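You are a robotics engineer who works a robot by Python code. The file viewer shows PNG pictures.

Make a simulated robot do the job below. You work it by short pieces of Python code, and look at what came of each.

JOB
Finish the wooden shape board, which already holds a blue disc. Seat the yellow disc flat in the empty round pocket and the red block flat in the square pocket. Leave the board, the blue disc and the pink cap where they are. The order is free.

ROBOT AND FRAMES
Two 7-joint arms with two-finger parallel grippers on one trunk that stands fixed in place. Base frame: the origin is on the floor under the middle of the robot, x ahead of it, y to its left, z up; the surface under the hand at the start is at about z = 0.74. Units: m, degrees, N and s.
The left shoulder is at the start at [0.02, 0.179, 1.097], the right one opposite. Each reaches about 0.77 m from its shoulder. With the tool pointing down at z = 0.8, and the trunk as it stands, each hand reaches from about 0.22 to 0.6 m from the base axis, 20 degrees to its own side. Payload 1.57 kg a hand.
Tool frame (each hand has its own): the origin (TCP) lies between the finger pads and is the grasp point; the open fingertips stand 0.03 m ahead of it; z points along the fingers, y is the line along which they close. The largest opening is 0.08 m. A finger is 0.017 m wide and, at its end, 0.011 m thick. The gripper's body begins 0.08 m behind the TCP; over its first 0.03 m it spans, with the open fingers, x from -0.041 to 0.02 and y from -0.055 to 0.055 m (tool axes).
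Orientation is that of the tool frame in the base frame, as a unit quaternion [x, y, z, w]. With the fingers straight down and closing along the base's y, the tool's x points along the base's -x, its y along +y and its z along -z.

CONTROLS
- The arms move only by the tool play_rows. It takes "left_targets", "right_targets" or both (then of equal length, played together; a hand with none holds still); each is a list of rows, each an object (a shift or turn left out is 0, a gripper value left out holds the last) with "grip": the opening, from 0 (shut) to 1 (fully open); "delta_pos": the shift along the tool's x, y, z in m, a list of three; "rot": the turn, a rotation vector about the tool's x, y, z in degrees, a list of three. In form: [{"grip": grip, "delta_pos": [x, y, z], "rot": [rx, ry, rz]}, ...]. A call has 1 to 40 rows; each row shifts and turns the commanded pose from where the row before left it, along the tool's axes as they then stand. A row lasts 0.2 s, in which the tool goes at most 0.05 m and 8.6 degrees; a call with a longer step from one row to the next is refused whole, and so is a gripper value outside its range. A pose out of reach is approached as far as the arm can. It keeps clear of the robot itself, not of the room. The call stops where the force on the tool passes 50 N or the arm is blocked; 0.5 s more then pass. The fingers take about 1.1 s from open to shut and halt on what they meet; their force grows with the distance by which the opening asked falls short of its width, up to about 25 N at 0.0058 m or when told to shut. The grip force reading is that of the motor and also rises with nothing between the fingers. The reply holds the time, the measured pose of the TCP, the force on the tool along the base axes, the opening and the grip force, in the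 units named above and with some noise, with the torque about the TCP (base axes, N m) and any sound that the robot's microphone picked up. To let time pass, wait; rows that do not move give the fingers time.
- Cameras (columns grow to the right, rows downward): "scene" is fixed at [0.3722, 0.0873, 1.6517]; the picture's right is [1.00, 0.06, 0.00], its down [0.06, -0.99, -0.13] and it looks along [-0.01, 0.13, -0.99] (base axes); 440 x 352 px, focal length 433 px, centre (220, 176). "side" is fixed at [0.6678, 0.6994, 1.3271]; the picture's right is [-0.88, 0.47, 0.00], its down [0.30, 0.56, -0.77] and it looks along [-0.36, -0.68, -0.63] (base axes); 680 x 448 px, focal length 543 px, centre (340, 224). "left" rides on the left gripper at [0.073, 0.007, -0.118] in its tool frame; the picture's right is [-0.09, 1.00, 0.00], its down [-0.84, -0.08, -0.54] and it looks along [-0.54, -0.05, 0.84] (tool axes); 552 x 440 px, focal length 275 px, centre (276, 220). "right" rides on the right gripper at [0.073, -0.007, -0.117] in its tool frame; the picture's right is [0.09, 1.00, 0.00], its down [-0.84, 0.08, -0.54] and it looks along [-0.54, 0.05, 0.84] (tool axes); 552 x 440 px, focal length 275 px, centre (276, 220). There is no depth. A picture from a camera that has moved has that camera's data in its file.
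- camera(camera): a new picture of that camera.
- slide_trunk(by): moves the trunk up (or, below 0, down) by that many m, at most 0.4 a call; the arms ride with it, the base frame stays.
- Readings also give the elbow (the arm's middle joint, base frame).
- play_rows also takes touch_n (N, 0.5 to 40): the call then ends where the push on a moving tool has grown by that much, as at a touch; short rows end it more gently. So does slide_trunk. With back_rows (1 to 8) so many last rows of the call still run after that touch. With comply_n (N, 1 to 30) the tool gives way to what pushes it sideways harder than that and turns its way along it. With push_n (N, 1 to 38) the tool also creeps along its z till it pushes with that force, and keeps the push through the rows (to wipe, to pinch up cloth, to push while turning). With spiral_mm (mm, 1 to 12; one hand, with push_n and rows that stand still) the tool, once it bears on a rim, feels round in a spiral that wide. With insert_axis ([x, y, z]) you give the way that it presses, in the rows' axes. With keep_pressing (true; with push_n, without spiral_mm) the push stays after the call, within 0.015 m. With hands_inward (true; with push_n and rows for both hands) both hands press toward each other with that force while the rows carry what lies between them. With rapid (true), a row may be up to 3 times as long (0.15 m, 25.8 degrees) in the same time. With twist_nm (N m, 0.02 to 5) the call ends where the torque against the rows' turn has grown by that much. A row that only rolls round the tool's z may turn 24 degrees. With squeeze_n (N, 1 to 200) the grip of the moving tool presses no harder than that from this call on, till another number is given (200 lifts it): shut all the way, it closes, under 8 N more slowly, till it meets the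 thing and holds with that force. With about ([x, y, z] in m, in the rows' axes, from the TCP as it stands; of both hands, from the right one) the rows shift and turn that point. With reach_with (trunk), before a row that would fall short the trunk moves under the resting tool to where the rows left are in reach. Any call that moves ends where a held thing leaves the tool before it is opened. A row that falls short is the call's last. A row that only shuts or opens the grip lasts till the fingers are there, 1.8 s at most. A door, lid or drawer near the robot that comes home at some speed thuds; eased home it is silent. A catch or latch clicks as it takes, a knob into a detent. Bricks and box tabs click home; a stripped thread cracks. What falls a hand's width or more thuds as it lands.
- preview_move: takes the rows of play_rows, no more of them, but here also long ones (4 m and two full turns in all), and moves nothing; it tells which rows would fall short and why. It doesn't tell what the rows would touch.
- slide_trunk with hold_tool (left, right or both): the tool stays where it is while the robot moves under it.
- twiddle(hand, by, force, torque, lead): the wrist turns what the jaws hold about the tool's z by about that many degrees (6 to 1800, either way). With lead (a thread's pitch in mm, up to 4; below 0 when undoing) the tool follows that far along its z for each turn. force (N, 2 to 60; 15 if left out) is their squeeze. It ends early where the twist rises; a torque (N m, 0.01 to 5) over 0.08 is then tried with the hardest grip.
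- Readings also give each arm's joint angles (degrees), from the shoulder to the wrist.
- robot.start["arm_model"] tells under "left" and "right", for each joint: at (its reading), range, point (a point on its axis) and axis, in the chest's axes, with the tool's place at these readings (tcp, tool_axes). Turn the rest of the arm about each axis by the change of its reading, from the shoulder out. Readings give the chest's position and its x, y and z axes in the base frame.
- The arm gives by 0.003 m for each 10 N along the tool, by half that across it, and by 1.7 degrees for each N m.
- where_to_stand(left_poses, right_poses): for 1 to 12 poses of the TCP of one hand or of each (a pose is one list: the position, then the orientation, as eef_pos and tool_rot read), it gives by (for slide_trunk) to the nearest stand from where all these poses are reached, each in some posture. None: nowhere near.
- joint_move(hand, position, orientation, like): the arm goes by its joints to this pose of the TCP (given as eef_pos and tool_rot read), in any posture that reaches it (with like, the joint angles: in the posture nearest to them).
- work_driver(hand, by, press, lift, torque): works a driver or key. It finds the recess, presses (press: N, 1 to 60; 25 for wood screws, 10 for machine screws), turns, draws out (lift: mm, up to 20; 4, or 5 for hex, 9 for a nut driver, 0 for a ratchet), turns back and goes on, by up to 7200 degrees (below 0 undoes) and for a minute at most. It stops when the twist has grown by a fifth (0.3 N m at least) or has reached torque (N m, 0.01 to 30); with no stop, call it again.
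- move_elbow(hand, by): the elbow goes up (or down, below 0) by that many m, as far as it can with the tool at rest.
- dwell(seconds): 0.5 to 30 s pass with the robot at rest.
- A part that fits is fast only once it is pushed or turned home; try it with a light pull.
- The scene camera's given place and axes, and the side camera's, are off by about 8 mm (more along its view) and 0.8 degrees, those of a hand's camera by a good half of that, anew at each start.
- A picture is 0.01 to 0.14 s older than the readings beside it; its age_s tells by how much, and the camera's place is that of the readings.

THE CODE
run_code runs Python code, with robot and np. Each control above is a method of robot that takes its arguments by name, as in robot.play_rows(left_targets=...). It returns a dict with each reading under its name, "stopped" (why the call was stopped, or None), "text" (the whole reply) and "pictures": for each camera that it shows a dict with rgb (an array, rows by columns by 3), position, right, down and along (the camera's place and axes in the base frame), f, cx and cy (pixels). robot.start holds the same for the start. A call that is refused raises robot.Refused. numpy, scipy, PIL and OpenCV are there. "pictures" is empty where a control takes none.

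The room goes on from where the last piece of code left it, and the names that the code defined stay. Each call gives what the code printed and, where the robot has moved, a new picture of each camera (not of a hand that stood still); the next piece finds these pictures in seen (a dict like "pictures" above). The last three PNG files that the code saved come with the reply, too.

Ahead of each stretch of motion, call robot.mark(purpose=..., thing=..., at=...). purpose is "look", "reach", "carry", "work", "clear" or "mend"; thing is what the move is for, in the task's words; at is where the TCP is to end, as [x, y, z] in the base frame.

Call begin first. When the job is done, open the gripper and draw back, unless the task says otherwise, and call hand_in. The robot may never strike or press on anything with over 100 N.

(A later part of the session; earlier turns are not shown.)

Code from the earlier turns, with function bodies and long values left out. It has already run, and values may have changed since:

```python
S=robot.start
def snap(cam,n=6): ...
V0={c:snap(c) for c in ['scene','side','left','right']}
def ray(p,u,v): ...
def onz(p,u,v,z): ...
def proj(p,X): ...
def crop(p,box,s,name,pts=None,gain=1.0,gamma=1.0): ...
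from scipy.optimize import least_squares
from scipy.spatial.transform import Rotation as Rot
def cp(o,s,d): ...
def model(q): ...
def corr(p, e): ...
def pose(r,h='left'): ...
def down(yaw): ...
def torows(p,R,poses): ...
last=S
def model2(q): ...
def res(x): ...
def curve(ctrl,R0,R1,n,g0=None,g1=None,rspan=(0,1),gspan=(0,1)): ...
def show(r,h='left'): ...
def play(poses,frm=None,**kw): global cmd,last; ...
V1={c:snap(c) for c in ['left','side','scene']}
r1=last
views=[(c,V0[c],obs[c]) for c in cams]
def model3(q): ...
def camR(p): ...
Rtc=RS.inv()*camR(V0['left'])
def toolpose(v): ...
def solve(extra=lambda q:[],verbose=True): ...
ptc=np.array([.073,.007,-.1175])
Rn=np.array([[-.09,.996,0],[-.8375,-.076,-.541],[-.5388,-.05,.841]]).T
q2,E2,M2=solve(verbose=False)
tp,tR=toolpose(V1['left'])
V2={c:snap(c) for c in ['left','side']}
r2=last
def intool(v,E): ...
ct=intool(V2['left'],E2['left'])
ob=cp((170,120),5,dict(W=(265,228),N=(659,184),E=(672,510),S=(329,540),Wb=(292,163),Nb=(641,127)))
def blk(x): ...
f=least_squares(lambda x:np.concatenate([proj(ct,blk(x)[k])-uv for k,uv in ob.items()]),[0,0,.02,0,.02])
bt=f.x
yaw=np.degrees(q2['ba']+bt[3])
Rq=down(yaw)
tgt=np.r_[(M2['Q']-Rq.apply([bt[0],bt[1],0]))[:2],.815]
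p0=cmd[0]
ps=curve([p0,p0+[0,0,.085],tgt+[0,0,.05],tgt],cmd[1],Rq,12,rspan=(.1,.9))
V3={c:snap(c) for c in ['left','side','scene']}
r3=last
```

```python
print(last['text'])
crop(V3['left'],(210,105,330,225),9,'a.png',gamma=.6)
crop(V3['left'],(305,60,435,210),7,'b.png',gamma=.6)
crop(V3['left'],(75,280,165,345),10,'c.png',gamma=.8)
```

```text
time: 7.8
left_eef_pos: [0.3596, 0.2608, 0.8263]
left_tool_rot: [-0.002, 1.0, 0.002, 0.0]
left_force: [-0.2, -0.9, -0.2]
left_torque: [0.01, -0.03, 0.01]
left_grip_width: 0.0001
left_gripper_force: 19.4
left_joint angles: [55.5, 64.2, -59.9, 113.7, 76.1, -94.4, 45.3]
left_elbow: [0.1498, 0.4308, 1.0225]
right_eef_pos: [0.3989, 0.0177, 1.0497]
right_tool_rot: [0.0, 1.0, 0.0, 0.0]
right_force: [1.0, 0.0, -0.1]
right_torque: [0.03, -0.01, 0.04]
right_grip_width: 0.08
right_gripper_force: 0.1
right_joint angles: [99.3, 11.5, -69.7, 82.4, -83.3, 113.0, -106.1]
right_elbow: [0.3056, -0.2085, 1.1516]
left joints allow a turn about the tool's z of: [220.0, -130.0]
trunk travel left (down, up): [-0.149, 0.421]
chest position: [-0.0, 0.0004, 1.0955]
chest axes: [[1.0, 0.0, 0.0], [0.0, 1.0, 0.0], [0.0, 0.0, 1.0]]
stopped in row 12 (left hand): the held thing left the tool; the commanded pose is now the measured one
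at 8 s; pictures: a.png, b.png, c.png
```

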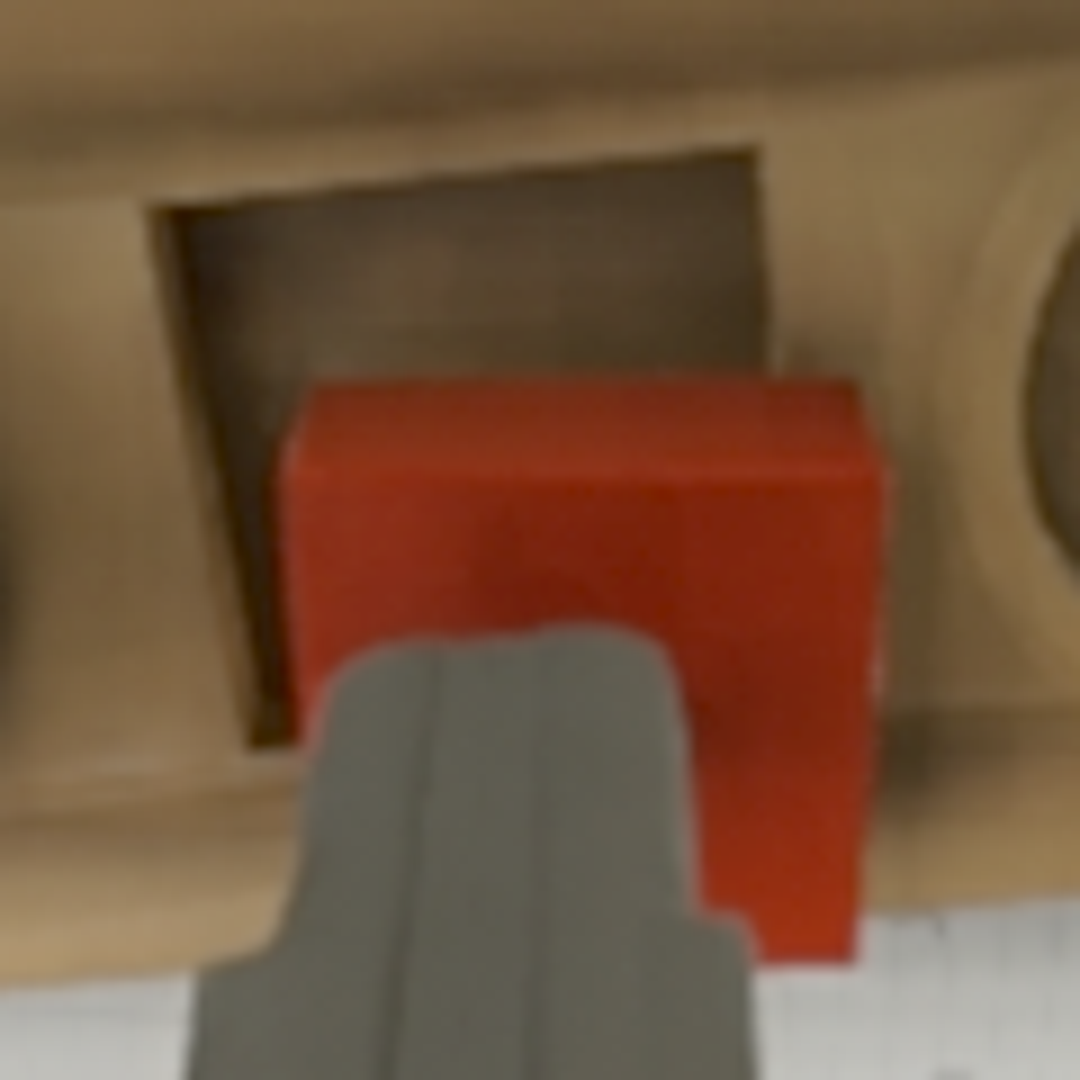

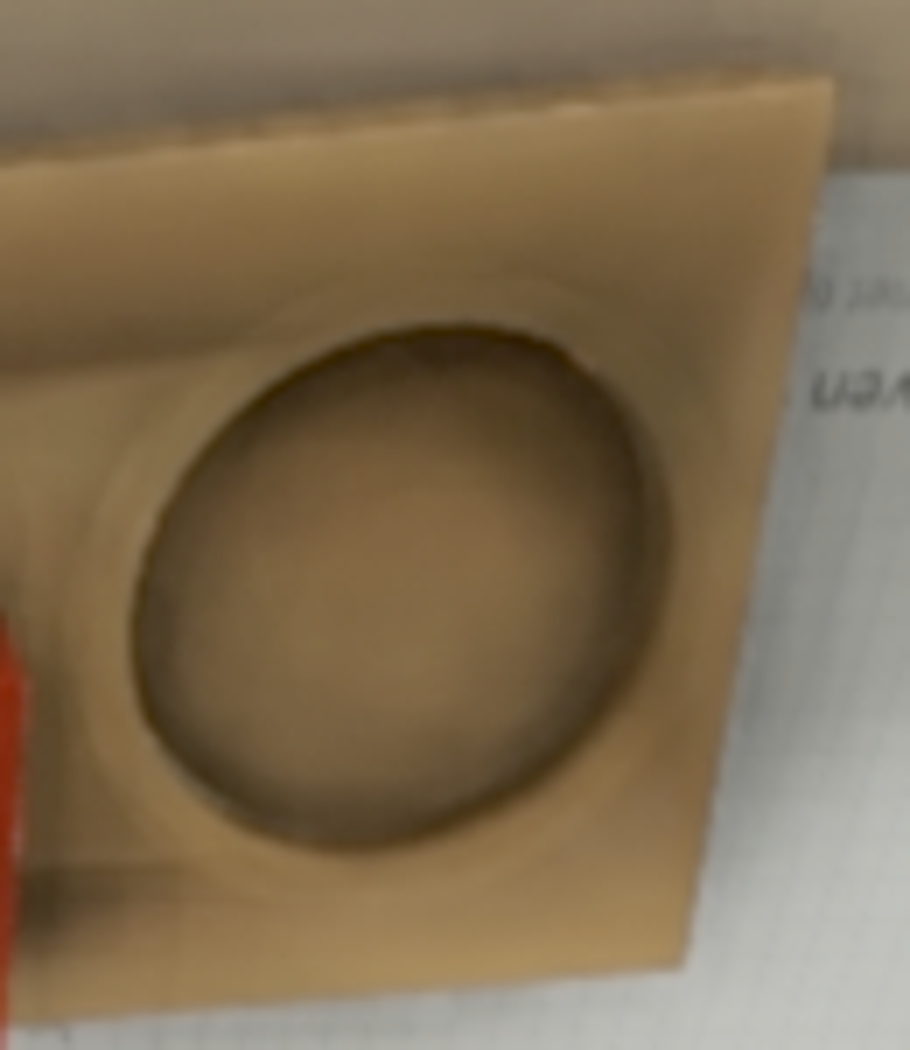

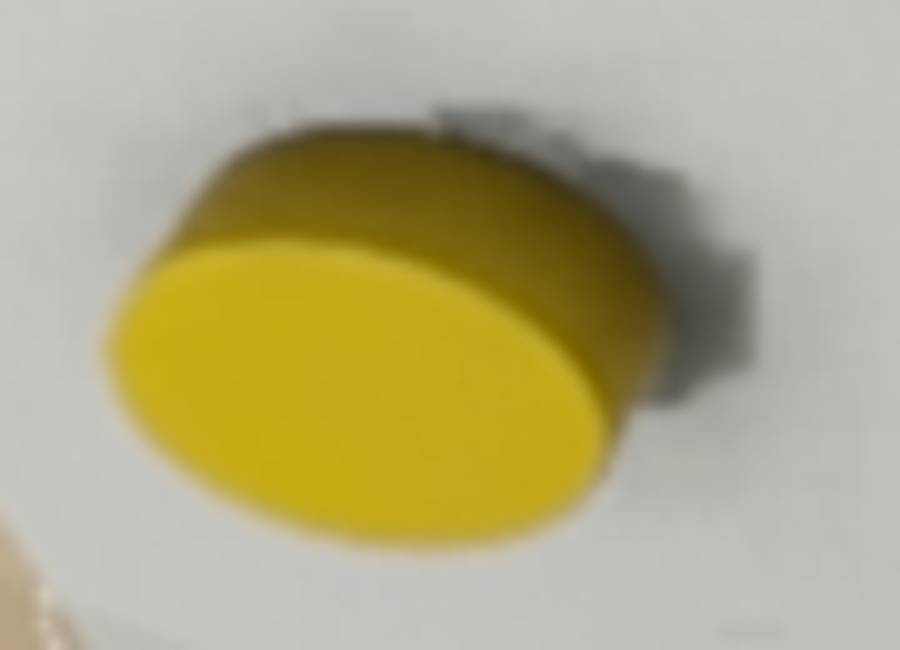

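```python
o3={**cp((60,50),3,dict(A=(108,171),B=(251,512))),**cp((305,60),7,dict(C=(683,966),D=(832,80))),**cp((210,105),9,dict(a=(143,208),b=(243,751),d=(762,145)))}
views.append(('left',V3['left'],o3))
for c,v,o in views:
    o.pop('O',None)
q3,E3,M3=solve(verbose=False)
c3=corr(V3['left'],E3['left']);s3=corr(V3['side'],E3['side'])
print({k:np.round(proj(c3,M3[k])-uv,1).tolist() for k,uv in o3.items()})
ol=cp((210,105),9,dict(W=(277,470),N=(890,478),E=(858,966),Wb=(312,382),Nb=(860,380)))
os_=cp((325,240),8,dict(S=(337,398),E=(432,540),N=(640,482),Eb=(435,628),Nb=(632,556),Sb=(332,465)))
def blk2(x):
    s=q3['rs']/2;R=Rot.from_rotvec(x[3:6]);c=np.array(x[:3]);M={}
    for k,v in dict(W=(-s,-s,0),N=(-s,s,0),E=(s,s,0),S=(s,-s,0)).items():
        M[k]=c+R.apply(v);M[k+'b']=c+R.apply(np.array(v)-[0,0,q3['rh']])
    return M
f=least_squares(lambda x:np.concatenate([proj(c3,blk2(x)[k])-uv for k,uv in ol.items()]+[proj(s3,blk2(x)[k])-uv for k,uv in os_.items()]),[.37,.265,.777,0,0,0])
print(f.x[:3],np.degrees(f.x[3:]),np.round(f.fun,1));bw=f.x
def circfit(P2):
    f=least_squares(lambda x:np.linalg.norm(P2-x[:2],axis=1)-x[2],[*P2.mean(0),.025]);return f.x,np.round(f.fun*1000,1)
zb=q3['zt']+q3['bh']
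rim=[(450,323),(300,365),(200,460),(140,570),(131,650),(170,765),(260,835),(350,855),(470,822),(590,735),(660,620),(672,530),(640,420),(560,347)]
print('round pocket',circfit(np.array([onz(c3,305+u/7,60+v/7,zb)[:2] for u,v in rim])))
top=[(290,240),(170,265),(108,350),(170,455),(300,528),(430,550),(560,515),(607,435),(540,325),(420,262)]
bot=[(370,123),(250,150),(500,148),(600,210),(665,295)]
def yres(x):
    a=[np.linalg.norm(onz(c3,75+u/10,280+v/10,q3['zt']+x[3])[:2]-x[:2])-x[2] for u,v in top]
    return np.array(a+[np.linalg.norm(onz(c3,75+u/10,280+v/10,q3['zt'])[:2]-x[:2])-x[2] for u,v in bot])*1000
f=least_squares(yres,[.51,.083,.025,.014]);print('yellow',f.x,np.round(f.fun,1))
```

```text
Traceback (most recent call last):
  File "code16", line 6, in <module>
    q3,E3,M3=solve(verbose=False)
             ~~~~~^^^^^^^^^^^^^^^
  File "code10", line 37, in solve
    q=dict(zip(names3,f.x));sd=np.sqrt(np.diag(np.linalg.inv(f.jac.T@f.jac)))
                                               ~~~~~~~~~~~~~^^^^^^^^^^^^^^^
numpy.linalg.LinAlgError: Singular matrix
at 8 s; pictures: none, as the robot has not moved
```

```python
q3,E3,M3=solve(extra=lambda q:[(q['oy']-.067)/.001],verbose=False)
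c3=corr(V3['left'],E3['left']);s3=corr(V3['side'],E3['side'])
print({k:np.round(proj(c3,M3[k])-uv,1).tolist() for k,uv in o3.items()})
ol=cp((210,105),9,dict(W=(277,470),N=(890,478),E=(858,966),Wb=(312,382),Nb=(860,380)))
os_=cp((325,240),8,dict(S=(337,398),E=(432,540),N=(640,482),Eb=(435,628),Nb=(632,556),Sb=(332,465)))
def blk2(x):
    s=q3['rs']/2;R=Rot.from_rotvec(x[3:6]);c=np.array(x[:3]);M={}
    for k,v in dict(W=(-s,-s,0),N=(-s,s,0),E=(s,s,0),S=(s,-s,0)).items():
        M[k]=c+R.apply(v);M[k+'b']=c+R.apply(np.array(v)-[0,0,q3['rh']])
    return M
f=least_squares(lambda x:np.concatenate([proj(c3,blk2(x)[k])-uv for k,uv in ol.items()]+[proj(s3,blk2(x)[k])-uv for k,uv in os_.items()]),[.37,.265,.777,0,0,0])
print(f.x[:3],np.degrees(f.x[3:]),np.round(f.fun,1));bw=f.x
def circfit(P2):
    f=least_squares(lambda x:np.linalg.norm(P2-x[:2],axis=1)-x[2],[*P2.mean(0),.025]);return f.x,np.round(f.fun*1000,1)
zb=q3['zt']+q3['bh']
rim=[(450,323),(300,365),(200,460),(140,570),(131,650),(170,765),(260,835),(350,855),(470,822),(590,735),(660,620),(672,530),(640,420),(560,347)]
print('round pocket',circfit(np.array([onz(c3,305+u/7,60+v/7,zb)[:2] for u,v in rim])))
top=[(290,240),(170,265),(108,350),(170,455),(300,528),(430,550),(560,515),(607,435),(540,325),(420,262)]
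bot=[(370,123),(250,150),(500,148),(600,210),(665,295)]
def yres(x):
    a=[np.linalg.norm(onz(c3,75+u/10,280+v/10,q3['zt']+x[3])[:2]-x[:2])-x[2] for u,v in top]
    return np.array(a+[np.linalg.norm(onz(c3,75+u/10,280+v/10,q3['zt'])[:2]-x[:2])-x[2] for u,v in bot])*1000
f=least_squares(yres,[.51,.083,.025,.014]);print('yellow',f.x,np.round(f.fun,1))
```

```text
{'zt': (0.7437, 0.0024), 'bx': (0.3555, 0.0004), 'by': (0.2595, 0.0003), 'ba': (0.001, 0.002), 'bw': (0.0841, 0.0003), 'bl': (0.1989, 0.0004), 'bh': (0.0161, 0.0005), 'sq': (0.0438, 0.0003), 'sy': (-0.0001, 0.0003), 'oy': (0.067, 0.001), 'uy': (-0.0669, 0.0006), 'uh': (0.0057, 0.001), 'rx': (0.5177, 0.0003), 'ry': (0.3644, 0.0003), 'ra': (0.1306, 0.0055), 'rs': (0.0395, 0.0002), 'rh': (0.0194, 0.0006), 'yx': (0.5116, 0.0007), 'yy': (0.0839, 0.0007), 'yh': (0.0139, 0.0012), 'gx': (0.5919, 0.0006), 'gy': (0.2128, 0.0007), 'tz': (0.0291, 0.0023), 'tg': (0.041, 0.0002), 'tw': (0.008, 0.0001), 'hx': (0.6113, 0.0007), 'hy': (0.4106, 0.0005)}
scene [-0.0035  0.0015 -0.008 ] [-0.24 -0.38 -0.  ]
side [ 0.0063 -0.0085 -0.0033] [-0.07 -0.63  0.05]
left [ 0.0039 -0.0006  0.0043] [-0.17  0.38  0.46]
right [-0.0027 -0.0056  0.0029] [-0.81 -0.18  0.09]
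[0.35539789 0.32651301 0.75985158] [0.35546759 0.25942678 0.75985158] [0.51159038 0.083887   0.75758146] [0.05951991 7.48182129]
{'A': [-0.3, -0.8], 'B': [0.3, -0.6], 'C': [-0.9, -0.3], 'D': [0.1, 0.6], 'a': [0.4, -0.9], 'b': [0.7, -0.3], 'd': [-0.6, -0.7]}
[0.36850895 0.26583441 0.78181185] [ 0.86849476  0.43594099 -4.72412699] [ 1.6  0.7 -1.  -0.8 -0.6  0.7  0.7 -0.2 -0.4 -0.5 -0.4 -0.7  0.1  0.8
  0.1 -0.7 -0.6 -0.6  0.4 -0.3  0.1  0.5]
round pocket (array([0.35502908, 0.32595616, 0.02566828]), array([ 0.1, -0.1, -0.7, -0.1,  0.1,  0.3,  0.2,  0.5, -0.5, -0.5,  0. ,
        0.1,  0.3,  0.3]))
yellow [0.51362989 0.08358696 0.02437376 0.01498081] [ 0.3 -0.1 -0.1 -0.4  0.3  0.5 -0.3 -0.3  0.   0.3  0.2 -0.4  0.3 -0.5
  0.1]
at 8 s; pictures: none, as the robot has not moved
```

```python
p,R=toolpose(V3['left'])
tgt=np.array([.3685,.2658,.7955]);Rg=down(-4.7)
robot.mark(purpose='mend',thing='red block',at=tgt.tolist())
up=np.array([tgt[0],tgt[1],p[2]-.004])
ps=curve([p,up],R,Rg,4)
ps=[(a,b,.69) for a,b,_ in ps]
ps+=curve([up,tgt],Rg,Rg,4)
play(ps,frm=(p,R))
V4={c:snap(c) for c in ['left','side']};r4=last
print(toolpose(V4['left'])[0])
crop(V4['left'],(170,100,370,260),5,'a.png',gamma=.7)
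crop(V4['side'],(325,240,470,375),8,'c.png',gamma=.7)
```

```text
t 9.8 stop None p [0.3676 0.2656 0.7947] rot [ 0.11  0.11 -4.36] F [0.6, 0.6, 0.1] T [-0.01, 0.01, -0.03] w 0.0554 0.1 J [52.6, 62.9, -61.7, 109.7, 72.8, -90.3, 38.3]
[0.36670304 0.26515343 0.79489404]
at 10 s; pictures: scene, left, side, a.png, c.png
```

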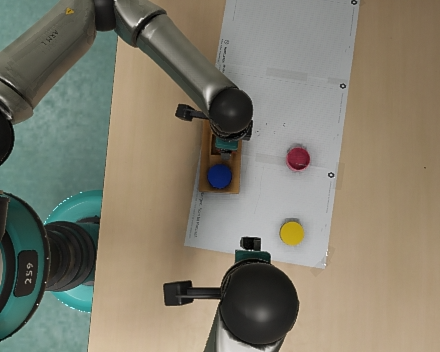

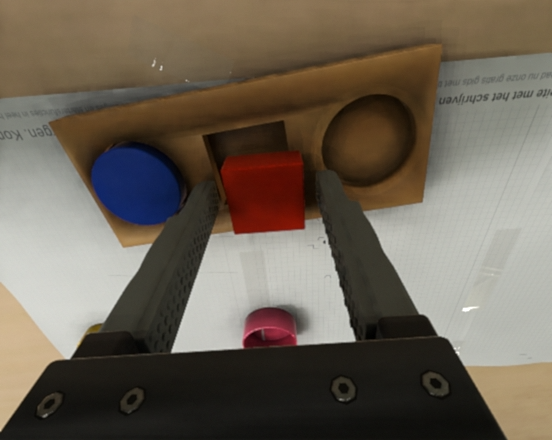

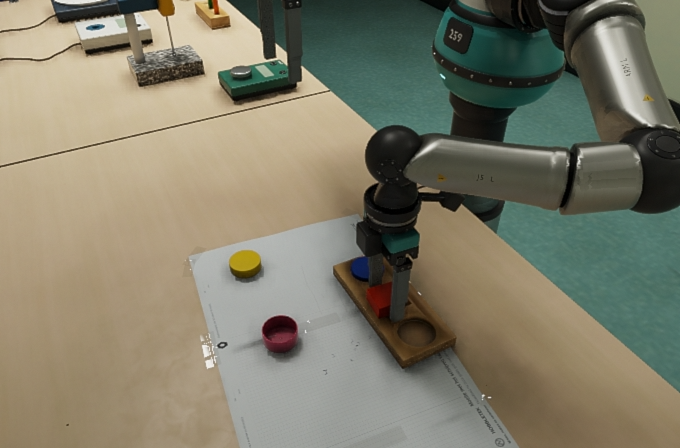

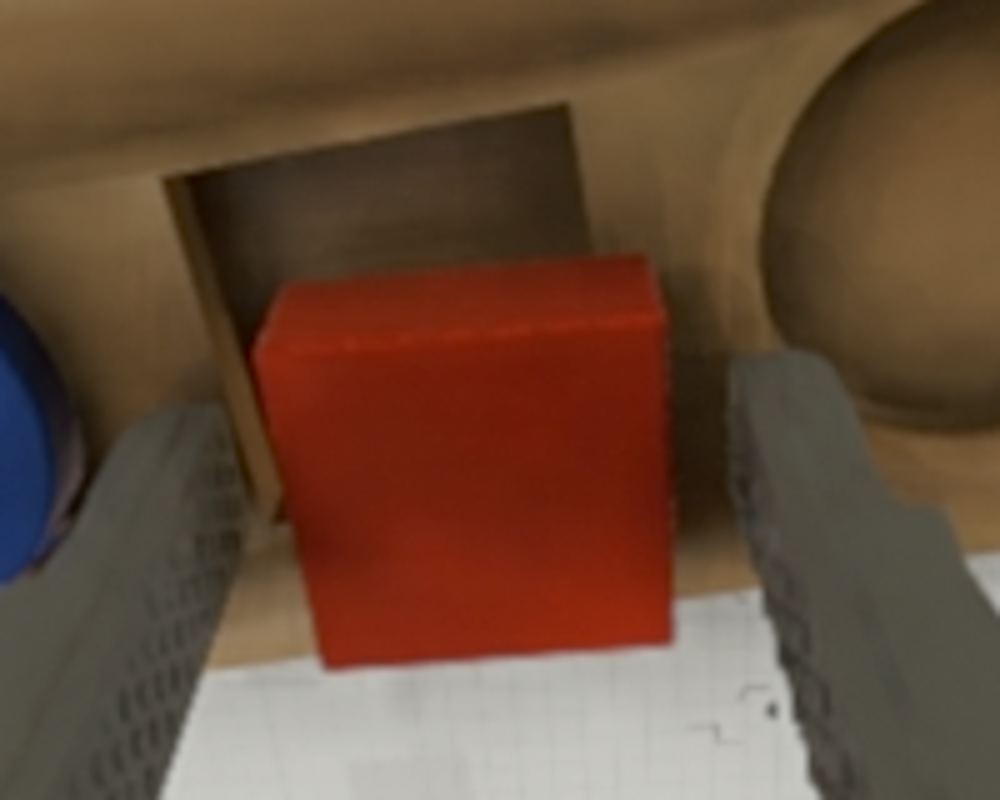

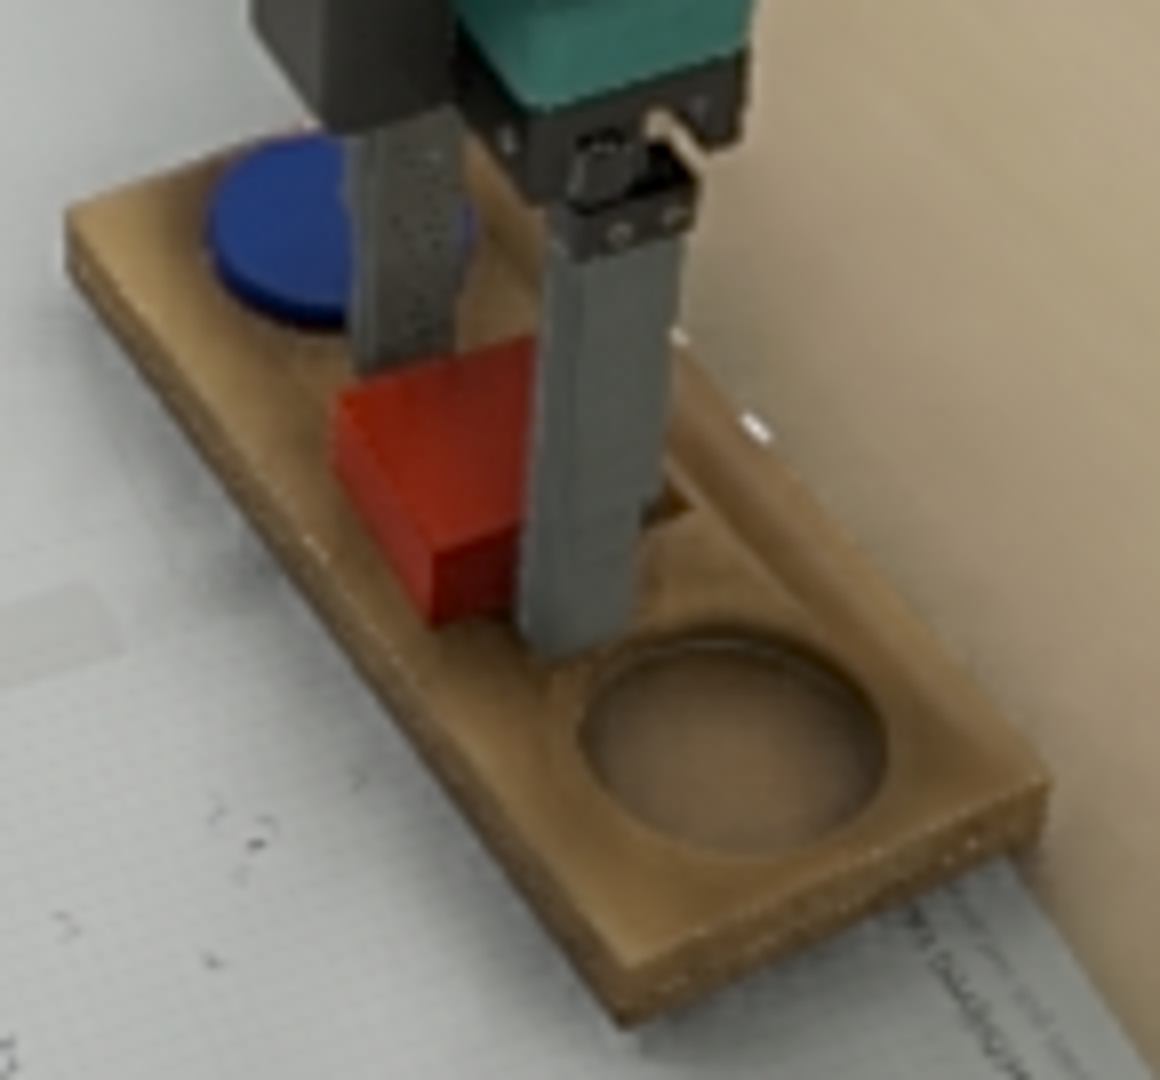

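```python
ct=intool(V4['left'],E3['left'])
def fitblk(ct,ob):
    def blk(x):
        s=q3['rs']/2;R=Rot.from_euler('z',x[3]);c=np.array(x[:3])
        return {k:c+R.apply(v) for k,v in dict(W=(s,-s,0),N=(s,s,0),E=(-s,s,0),S=(-s,-s,0),Wb=(s,-s,q3['rh']),Nb=(s,s,q3['rh'])).items()}
    f=least_squares(lambda x:np.concatenate([proj(ct,blk(x)[k])-uv for k,uv in ob.items()]),[0,0,.02,0])
    print('block in tool',np.round(f.x[:3],4),np.degrees(f.x[3]),np.round(f.fun,1));return f.x
b4=fitblk(ct,cp((170,100),5,dict(W=(252,353),N=(668,312),E=(675,641),S=(325,671),Wb=(283,284),Nb=(646,252))))
def fitboard(v,ob):
    # the board's shift and turn as this picture sees it
    c=corr(v,E3['left']);Q=M3['Q']
    f=least_squares(lambda x:np.concatenate([proj(c,Q+x[:3]+Rot.from_euler('z',x[3]).apply(M3[k]-Q))-uv for k,uv in ob.items()]),np.zeros(4))
    print('board shift',np.round(f.x[:3],4),np.degrees(f.x[3]),np.round(f.fun,1));return f.x
crop(V4['left'],(30,30,460,260),3,'a.png',gamma=.7)
print({k:np.round((proj(corr(V4['left'],E3['left']),M3[k])-30)*3) for k in 'ABCDad'})
```

```text
block in tool [0.0008 0.0002 0.0132] 0.019542402677339202 [ 1.  -0.6 -1.5  0.2  0.   1.2  0.4  0.8  0.4 -0.6 -0.2 -0.9]
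{'A': array([ 57., 290.]), 'B': array([283., 661.]), 'C': array([1178.,  524.]), 'D': array([1240.,   58.]), 'a': array([523., 325.]), 'd': array([764., 281.])}
at 10 s; pictures: a.png
```

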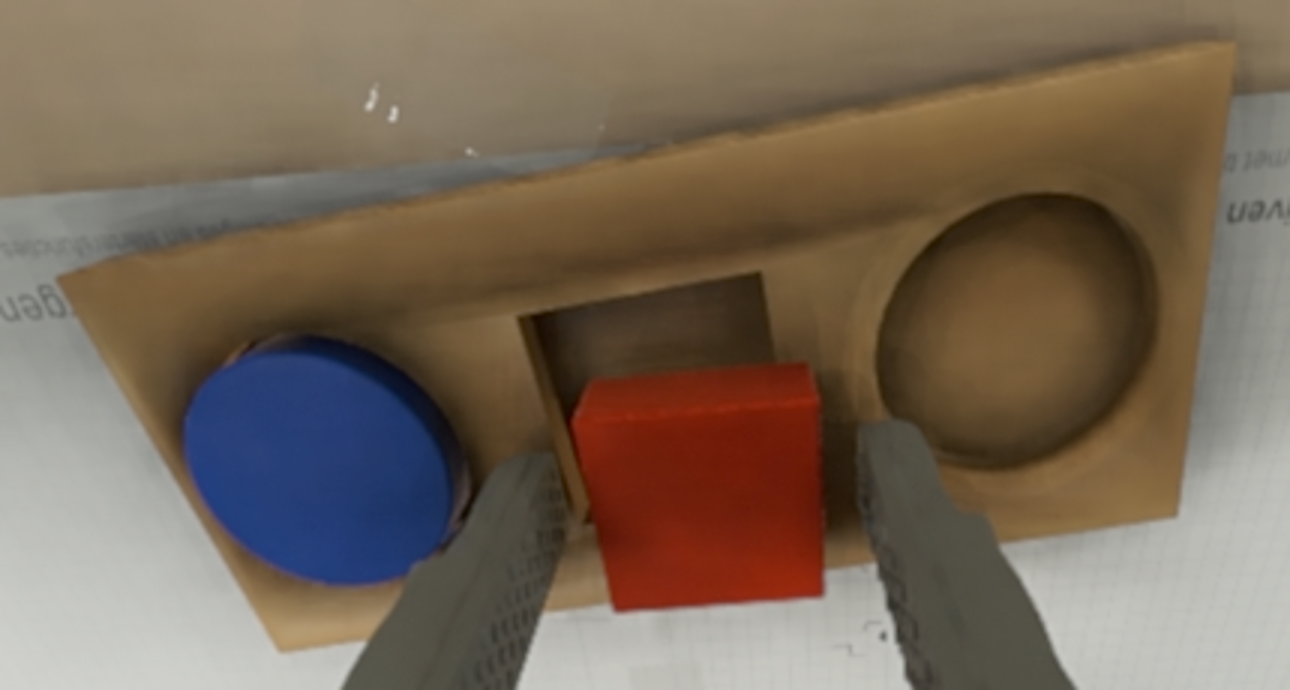

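```python
def fromread(v,r):
    p,R=pose(r);Rc=(R*Rtc).as_matrix()
    v.setdefault('orig',{k:v[k] for k in('position','right','down','along')})
    v.update(position=p+R.apply(ptc),right=Rc[:,0],down=Rc[:,1],along=Rc[:,2]);return v
for V,r in((V0,S),(V1,r1),(V2,r2),(V3,r3),(V4,r4)):
    a=camR(V['left']);fromread(V['left'],r);print(np.round((V['left']['orig']['position']-V['left']['position'])*1000,1),np.round((a*camR(V['left']).inv()).as_rotvec(degrees=True),2))
o4={**cp((30,30),3,dict(A=(54,277),B=(279,654),C=(1178,516),D=(1237,42))),**cp((170,100),5,dict(a=(162,179),d=(570,102)))}
views.append(('left',V4['left'],o4))
q3,E3,M3=solve(extra=lambda q:[(q['oy']-.0667)/.001])
ct=intool(V4['left'],E3['left'])
b4=fitblk(ct,cp((170,100),5,dict(W=(252,353),N=(668,312),E=(675,641),S=(325,671),Wb=(283,284),Nb=(646,252))))
s4=fitboard(V4['left'],o4)
p,R=pose(r4);print('block top in base',p+R.apply(b4[:3]))
```

```text
[-1.1 -1.5  0.6] [0. 0. 0.]
[-0.7  0.5  0.5] [ 0.09 -0.15 -0.08]
[-1.1  1.5  0.4] [ 0.05  0.02 -0.08]
[1.2 0.4 1.8] [ 0.02 -0.09 -0.15]
[-0.9 -0.7  0.2] [ 0.23 -0.01 -0.19]
{'zt': (0.7414, 0.0023), 'bx': (0.3548, 0.0003), 'by': (0.259, 0.0002), 'ba': (-0.0031, 0.0016), 'bw': (0.084, 0.0002), 'bl': (0.199, 0.0003), 'bh': (0.0163, 0.0005), 'sq': (0.0438, 0.0002), 'sy': (0.0002, 0.0002), 'oy': (0.0667, 0.001), 'uy': (-0.0668, 0.0005), 'uh': (0.0061, 0.0009), 'rx': (0.518, 0.0003), 'ry': (0.3631, 0.0003), 'ra': (0.1261, 0.0053), 'rs': (0.0396, 0.0002), 'rh': (0.0193, 0.0005), 'yx': (0.5105, 0.0007), 'yy': (0.0825, 0.0007), 'yh': (0.0146, 0.0011), 'gx': (0.5913, 0.0006), 'gy': (0.2109, 0.0007), 'tz': (0.0291, 0.0023), 'tg': (0.0408, 0.0002), 'tw': (0.008, 0.0001), 'hx': (0.6115, 0.0006), 'hy': (0.4087, 0.0005)}
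scene [-0.0033  0.0011 -0.0073] [-0.31 -0.45  0.3 ]
side [ 0.0034 -0.0058 -0.0031] [ 0.08 -0.39  0.2 ]
left [0.0054 0.0001 0.0057] [ 0.12 -0.18  0.68]
right [-0.002  -0.0046  0.0035] [-0.44 -0.44  0.15]
scene {'A': (0.0, -0.6), 'B': (-0.1, -0.2), 'C': (-0.1, 0.1), 'a': (-0.3, -0.2), 'b': (-0.1, 0.2), 'c': (0.1, 0.7), 'd': (-0.0, 0.1), 'N': (-0.3, 0.0), 'E': (0.2, -0.0), 'W': (1.0, -1.2), 'Sb': (0.2, 0.2), 'Y': (0.0, 0.1), 'U': (0.0, 0.1), 'ring': (0.2, 0.1), 'ring2': (-0.3, 0.1)}
side {'A': (0.5, -0.4), 'B': (-0.3, -0.6), 'C': (0.1, 0.1), 'D': (0.2, -0.5), 'Cb': (-0.0, -0.2), 'Bb': (-0.4, 0.1), 'a': (-0.2, 0.5), 'b': (0.0, 0.2), 'c': (-0.6, 0.1), 'd': (-0.0, -0.1), 'U': (-0.2, -0.1), 'S': (-0.0, 0.5), 'W': (-0.2, 0.6), 'N': (0.0, 0.5), 'E': (-0.1, 0.1), 'Nb': (0.1, -0.5), 'Eb': (-0.3, -0.4), 'Y': (0.2, 0.1), 'ring': (0.3, -0.2), 'Lmm': (0.3, -0.0), 'Lmp': (0.0, -0.2), 'Lpm': (0.7, -0.1), 'Rmm': (-0.4, 0.4), 'Rmp': (0.6, 0.3)}
left {'A': (-1.3, -0.2), 'B': (0.2, 0.6), 'C': (-0.0, 0.2), 'D': (-0.9, 0.5), 'a': (0.1, -0.5), 'b': (0.2, 0.3), 'c': (-0.0, 0.6), 'd': (-0.6, -0.4), 'U': (0.6, 1.0), 'W': (0.6, 0.0), 'N': (-0.3, -0.3), 'E': (0.1, -0.5), 'S': (-0.1, 0.6), 'Wb': (0.3, -0.1), 'Nb': (-0.4, -0.3), 'Sb': (0.2, -0.6), 'ring': (0.3, -0.2), 'Lmp': (-0.1, 0.2), 'Lmm': (0.7, -0.1), 'Lpp': (-0.2, 0.0), 'Lpm': (-0.2, 0.3), 'ring2': (-0.0, -0.6)}
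right {'A': (0.2, -0.3), 'B': (0.1, 0.0), 'C': (0.1, 0.2), 'a': (-0.0, -0.8), 'b': (-0.0, -0.2), 'c': (-0.4, 0.1), 'd': (-0.0, -0.2), 'U': (-0.3, 0.9), 'Sb': (-0.8, 0.2), 'Wb': (-0.2, -0.3), 'W': (1.8, 0.1), 'N': (0.5, 0.4), 'E': (-0.5, 0.2), 'Y': (-0.1, 0.2), 'Rmp': (-0.0, 0.2), 'Rmm': (0.2, -0.0), 'Rpp': (-0.1, -0.1), 'Rpm': (-0.0, -0.2)}
left {'W': (-0.1, -0.0), 'N': (-0.7, 0.1), 'E': (-0.3, 0.2), 'S': (0.8, 0.2), 'Wb': (-0.1, -0.6), 'Nb': (0.0, -0.1), 'Kmp': (-0.3, 0.3), 'Kmm': (0.1, 0.2), 'Kpp': (0.2, -0.5), 'Kpm': (0.6, -0.1), 'C': (0.1, -0.4), 'Cb': (-0.0, -0.6), 'ring': (0.1, 0.3), 'ring2': (0.2, 0.2)}
left {'A': (-0.1, 0.3), 'B': (0.2, 0.4), 'C': (0.1, 1.0), 'D': (0.8, 1.3), 'a': (0.7, -0.0), 'b': (1.0, 0.7), 'd': (-0.2, 0.2)}
left {'A': (-0.0, -0.3), 'B': (-0.0, -1.2), 'C': (-0.5, -0.0), 'D': (-0.4, 0.0), 'a': (0.2, -1.7), 'd': (-1.1, -1.1)}
[0.35497392 0.32565626 0.75769756] [0.35477033 0.2591572  0.75769756] [0.51045673 0.08251968 0.75596423] [-0.17541839  7.22470439]
block in tool [0.0001 0.0002 0.0145] 0.38627531518566327 [ 1.  -0.7 -1.6  0.1  0.   1.3  0.4  0.8  0.5 -0.5 -0.2 -0.8]
board shift [0.0003 0.0001 0.0005] 0.08586750524724117 [-0.1  0.8  0.2 -0.3  0.2  0.5  0.3  0.3  0.3 -0.9 -0.8 -0.4]
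block top in base [0.36750043 0.2657966  0.7802189 ]
at 10 s; pictures: none, as the robot has not moved
```

```python
c4=corr(V4['left'],E3['left']);zb=q3['zt']+q3['bh']+.0003
g=lambda u,v,z=zb:onz(c4,170+u/5,100+v/5,z)
Wb,Nb,a_,d_=g(283,284),g(646,252),g(162,179),g(570,102)
tops=np.array([g(*uv,zb+.0196) for uv in((252,353),(668,312),(675,641),(325,671))])
ang=lambda a,b:np.degrees(np.arctan2(-(b-a)[0],(b-a)[1]))
print('block edge',np.linalg.norm(Nb-Wb),ang(Wb,Nb),ang(tops[0],tops[1]),ang(tops[3],tops[2]),'pocket edge',np.linalg.norm(d_-a_),ang(a_,d_))
nrm=lambda a:np.array([np.cos(np.radians(a)),np.sin(np.radians(a)),0])
cb=(Wb+Nb)/2+.02*nrm(-4.6);cq=(a_+d_)/2+.0219*nrm(0)
print(cb,tops.mean(0),cq,M3['Q']+s4[:3])
cb=(cb+tops.mean(0))/2;cq=(cq+M3['Q']+s4[:3])/2
p,R=pose(r4);off=R.inv().apply(cb-p);off[2]=0;print('offset in tool',off)
Rq=down(-.15);tgt=np.r_[(cq-Rq.apply(off))[:2],p[2]+.004];print(tgt)
robot.mark(purpose='mend',thing='red block',at=[tgt[0],tgt[1],.787])
ps=[(p,R,0.0)]+curve([p,p+[0,0,.006],tgt+[0,0,.001],tgt],R,Rq,5,rspan=(.2,1))
play(ps,frm=(p,R),squeeze_n=12)
V5={c:snap(c) for c in ['left','side']};r5=last;fromread(V5['left'],r5)
crop(V5['left'],(170,100,370,260),5,'a.png',gamma=.7)
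crop(V5['side'],(325,240,470,375),8,'c.png',gamma=.7)
```

```text
block edge 0.04079698212957689 -5.087042023422083 -4.345226897854171 -4.397769471303286 pocket edge 0.04455532085356165 0.11525472789531425
[0.3689932  0.265399   0.75799756] [0.36861009 0.26551345 0.77759756] [0.35546425 0.25932045 0.75799756] [0.35505192 0.25928085 0.75818266]
offset in tool [-0.00126492 -0.00010381  0.        ]
[0.35399344 0.25940777 0.7987    ]
t 12.2 stop None p [0.353  0.2587 0.7975] rot [-0.11 -0.11 -0.23] F [0.4, 0.3, 0.1] T [0.01, 0.02, 0.0] w 0.0405 12.1 J [51.5, 64.4, -61.1, 113.8, 73.1, -90.1, 44.9]
at 12 s; pictures: scene, left, side, a.png, c.png
```

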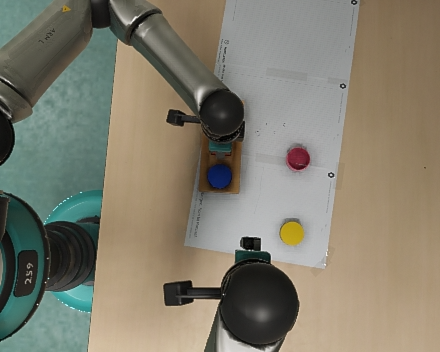

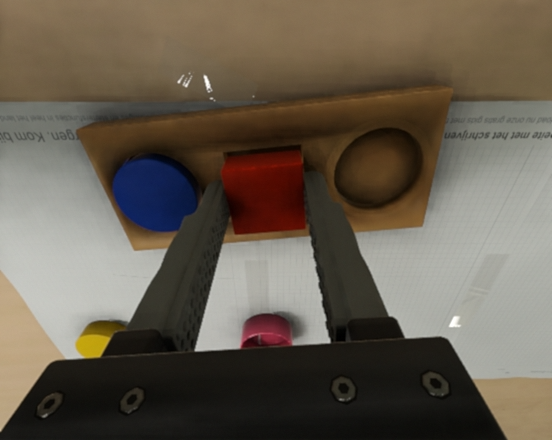

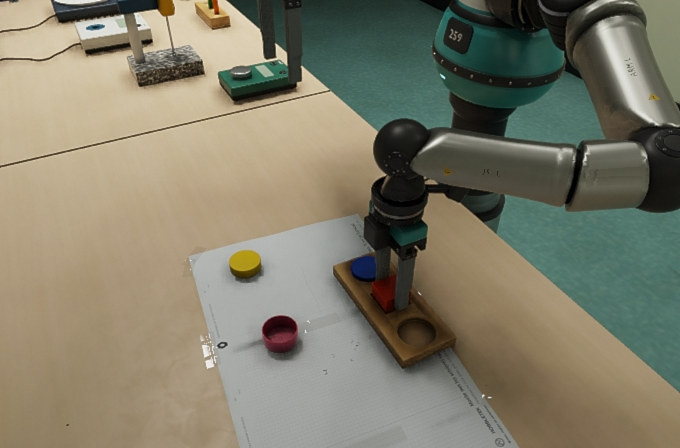

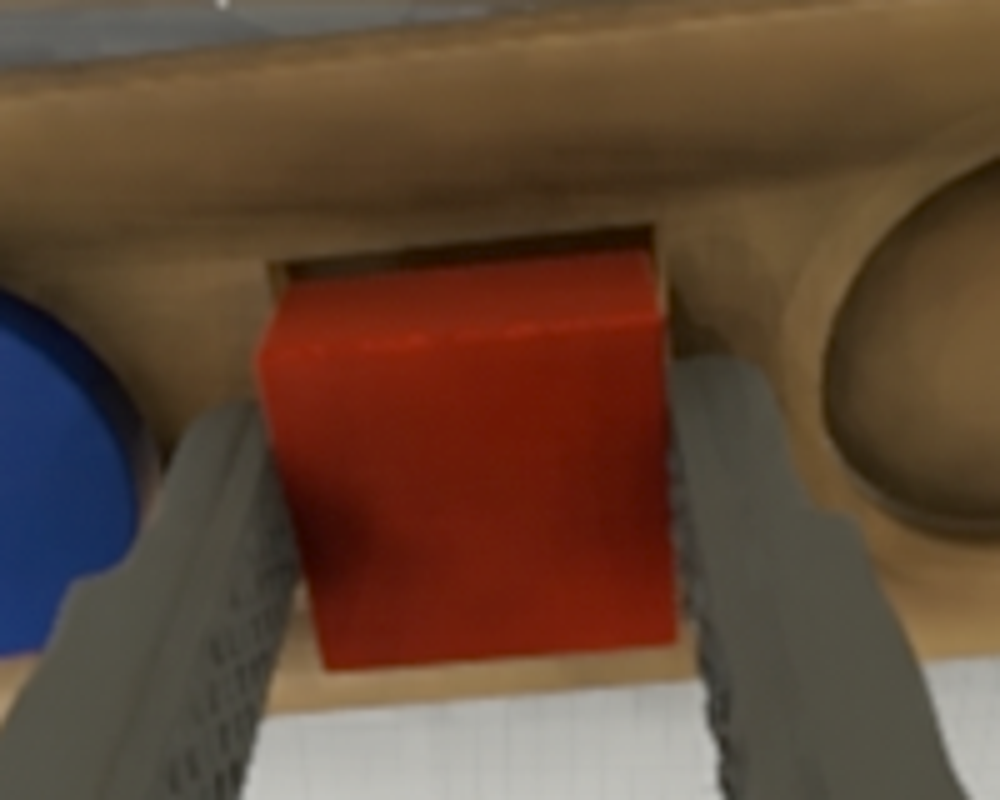

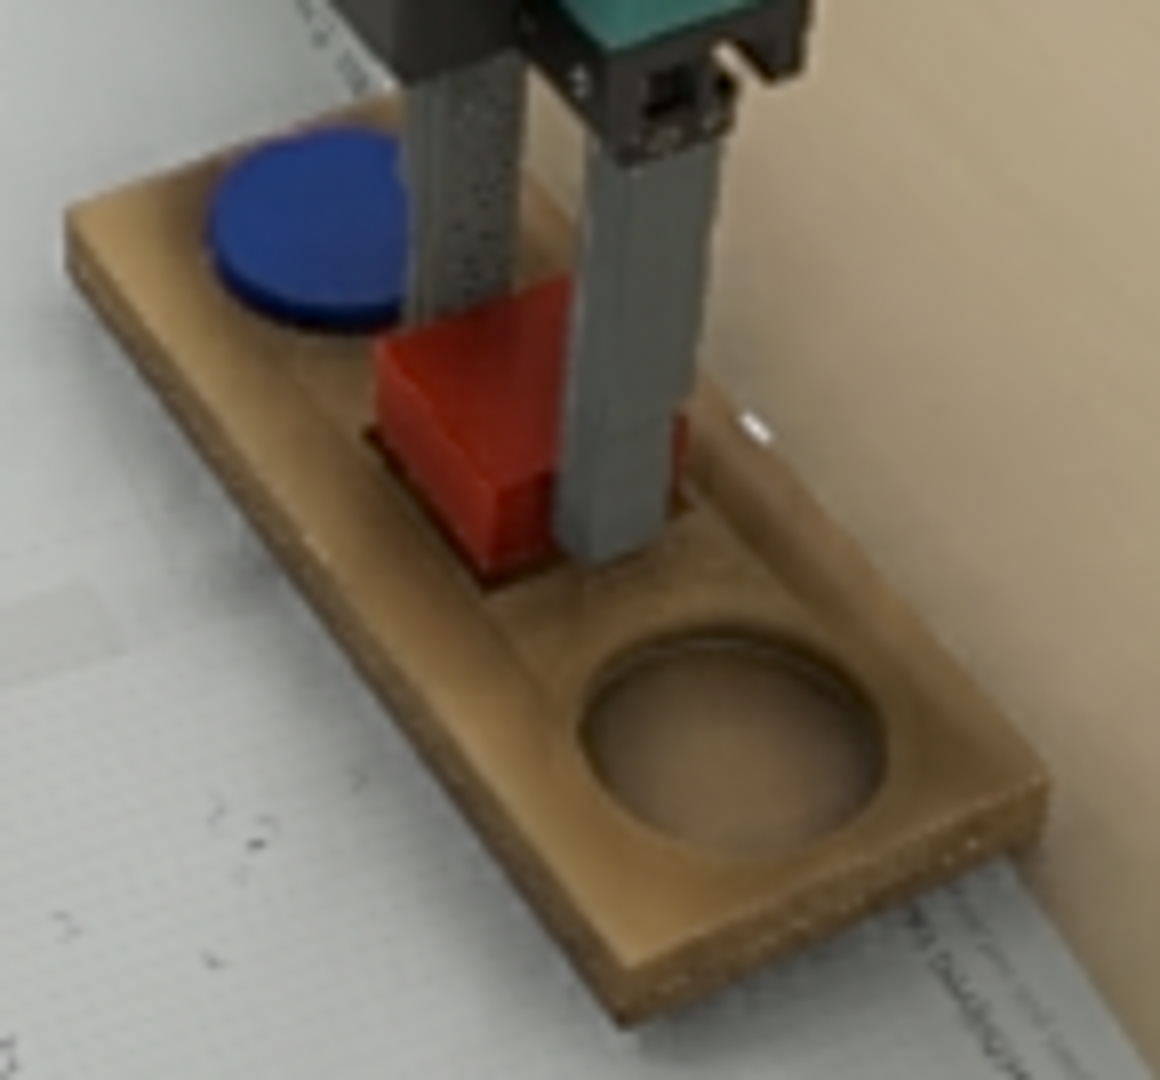

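```python
c5=corr(V5['left'],E3['left'])
g=lambda u,v,z=zb:onz(c5,170+u/5,100+v/5,z)
hb=zb+(r5['left_eef_pos'][2]-r4['left_eef_pos'][2])
Wb,Nb,a_,d_=g(288,285,hb),g(648,250,hb),g(266,264),g(658,224)
print('gaps',np.round((Wb-a_)*1000,1),np.round((Nb-d_)*1000,1))
cb=(Wb+Nb)/2+[.0203,0,0];cq=(a_+d_)/2+[.0219,0,0];dxy=(cq-cb)*[1,1,0];print(dxy)
dxy=np.clip(dxy,-.001,.001)
p,R=pose(r5)
robot.mark(purpose='carry',thing='red block',at=[p[0]+dxy[0],p[1]+dxy[1],.786])
ps=[(p+dxy+[0,0,-.002*i],R,None) for i in range(1,9)]
play(ps,frm=(p,R),touch_n=3)
V6={c:snap(c) for c in ['left','side']};r6=last;fromread(V6['left'],r6)
crop(V6['left'],(170,100,370,260),5,'a.png',gamma=.7)
crop(V6['side'],(325,240,470,375),8,'c.png',gamma=.7)
```

```text
gaps [1.7 2.6 2.8] [ 1.9 -1.4  2.8]
[-0.00021697 -0.00058206 -0.        ]
t 14.1 stop stopped in row 7 (left hand): the force on the tool changed by as much as was asked; the commanded pose now lies on the row's line, as far along as the tool got p [0.352  0.2592 0.7879] rot [-0.11  0.   -0.23] F [0.0, -0.1, -0.5] T [-0.03, 0.03, -0.01] w 0.0405 12.0 J [50.5, 64.1, -61.5, 113.2, 72.1, -89.1, 44.7]
at 14 s; pictures: scene, left, side, a.png, c.png
```

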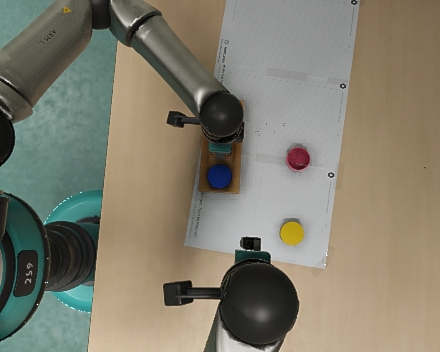

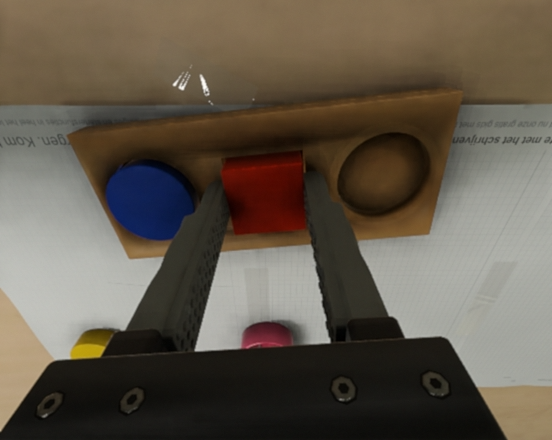

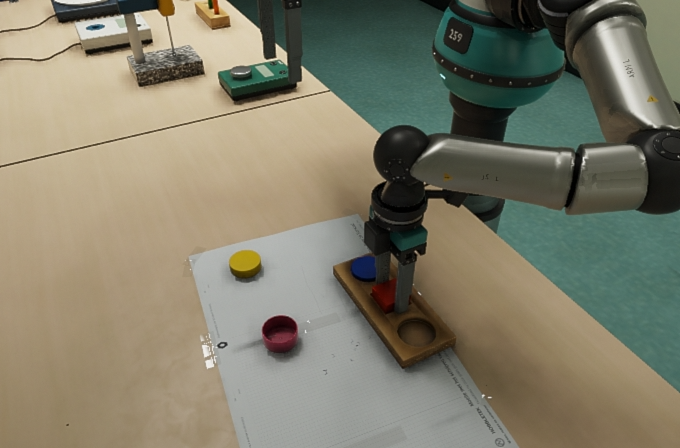

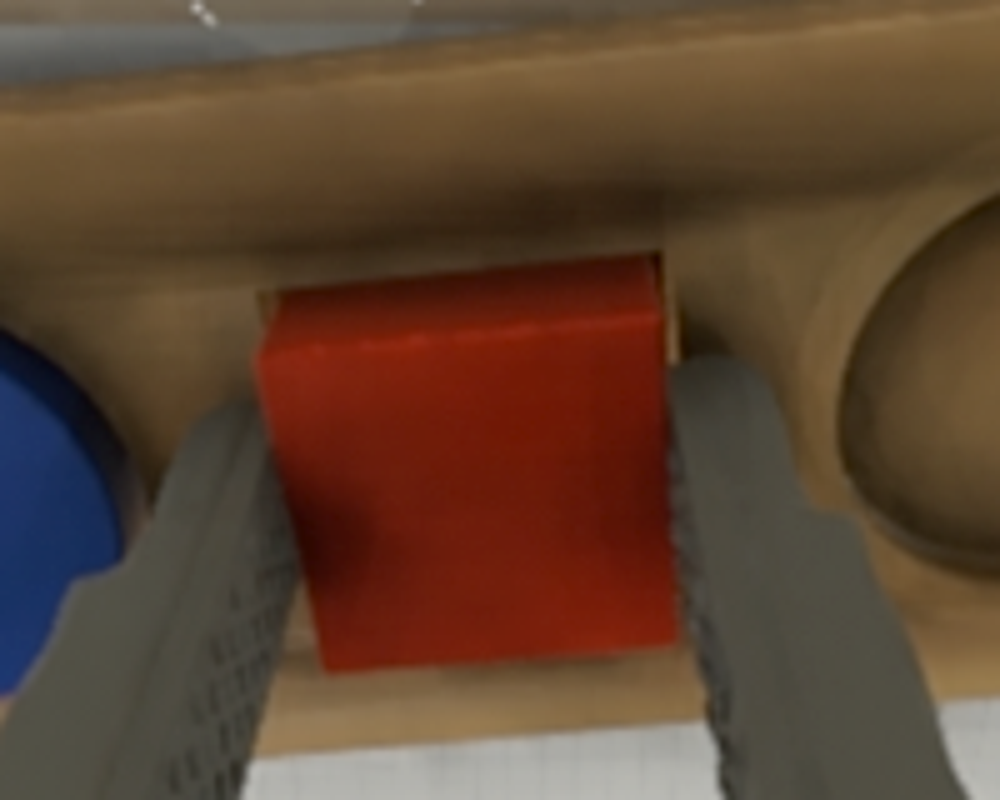

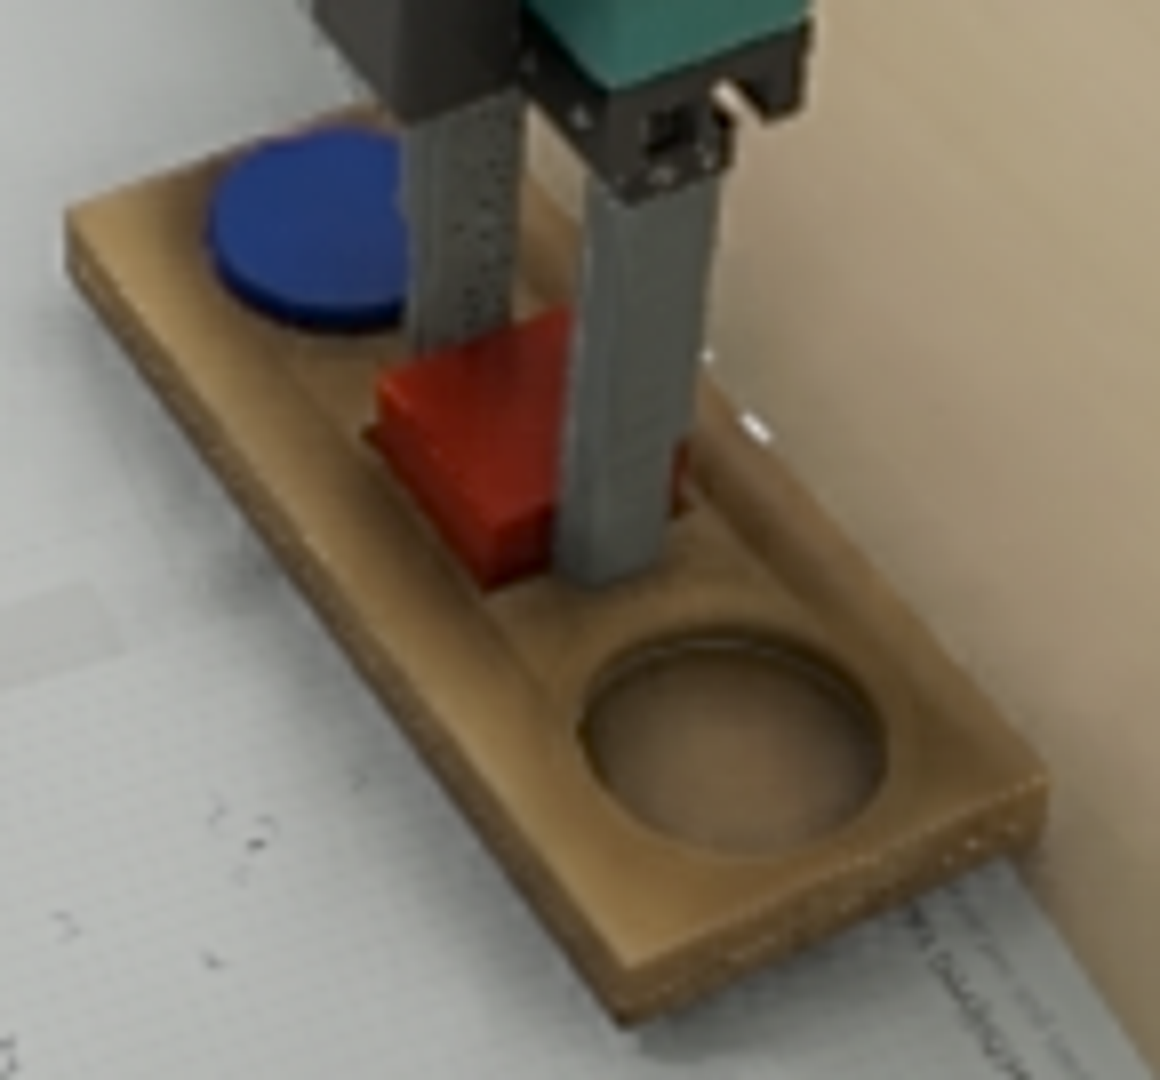

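```python
p,R=pose(r6);Y=M3['Y']
hov=np.array([Y[0]+.0005,Y[1],.815]);up=p+[0,0,.028]
ps1=[(p,R,.625),(p+[0,0,.004],R,None),(p+[0,0,.014],R,None),(up,R,None)]
ps2=curve([up,up+[.01,-.01,.03],hov+[-.01,.01,.03],hov],R,down(0),10,.625,.875,gspan=(.1,.7))
print(robot.preview_move(left_targets=torows(p,R,ps1+ps2))['text'])
robot.mark(purpose='clear',thing='red block',at=up.tolist())
play(ps1,frm=(p,R))
V7={c:snap(c) for c in ['left','side']};r7=last;fromread(V7['left'],r7)
crop(V7['left'],(170,80,370,240),5,'a.png',gamma=.7)
crop(V7['side'],(325,240,470,375),8,'c.png',gamma=.7)
robot.mark(purpose='reach',thing='yellow disc',at=[Y[0],Y[1],.774])
play(ps2,frm=cmd)
V8={c:snap(c) for c in ['left','side','scene']};r8=last;fromread(V8['left'],r8)
crop(V8['left'],(180,100,360,240),6,'b.png',gamma=.8)
```

```text
every row is in reach
t 15.6 stop None p [0.3524 0.2578 0.8156] rot [-0.11  0.   -0.23] F [-1.3, -0.2, 0.4] T [0.0, 0.01, 0.03] w 0.0504 0.2 J [53.1, 64.8, -59.6, 115.1, 75.0, -92.7, 45.5]
t 18.2 stop None p [0.5115 0.083  0.8157] rot [-0.11 -0.23 -0.34] F [0.5, 0.9, 0.2] T [0.03, -0.04, 0.05] w 0.07 0.0 J [69.7, 17.1, -65.9, 63.8, 64.6, -96.3, 40.8]
at 18 s; pictures: scene, left, side, a.png, c.png, b.png
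```

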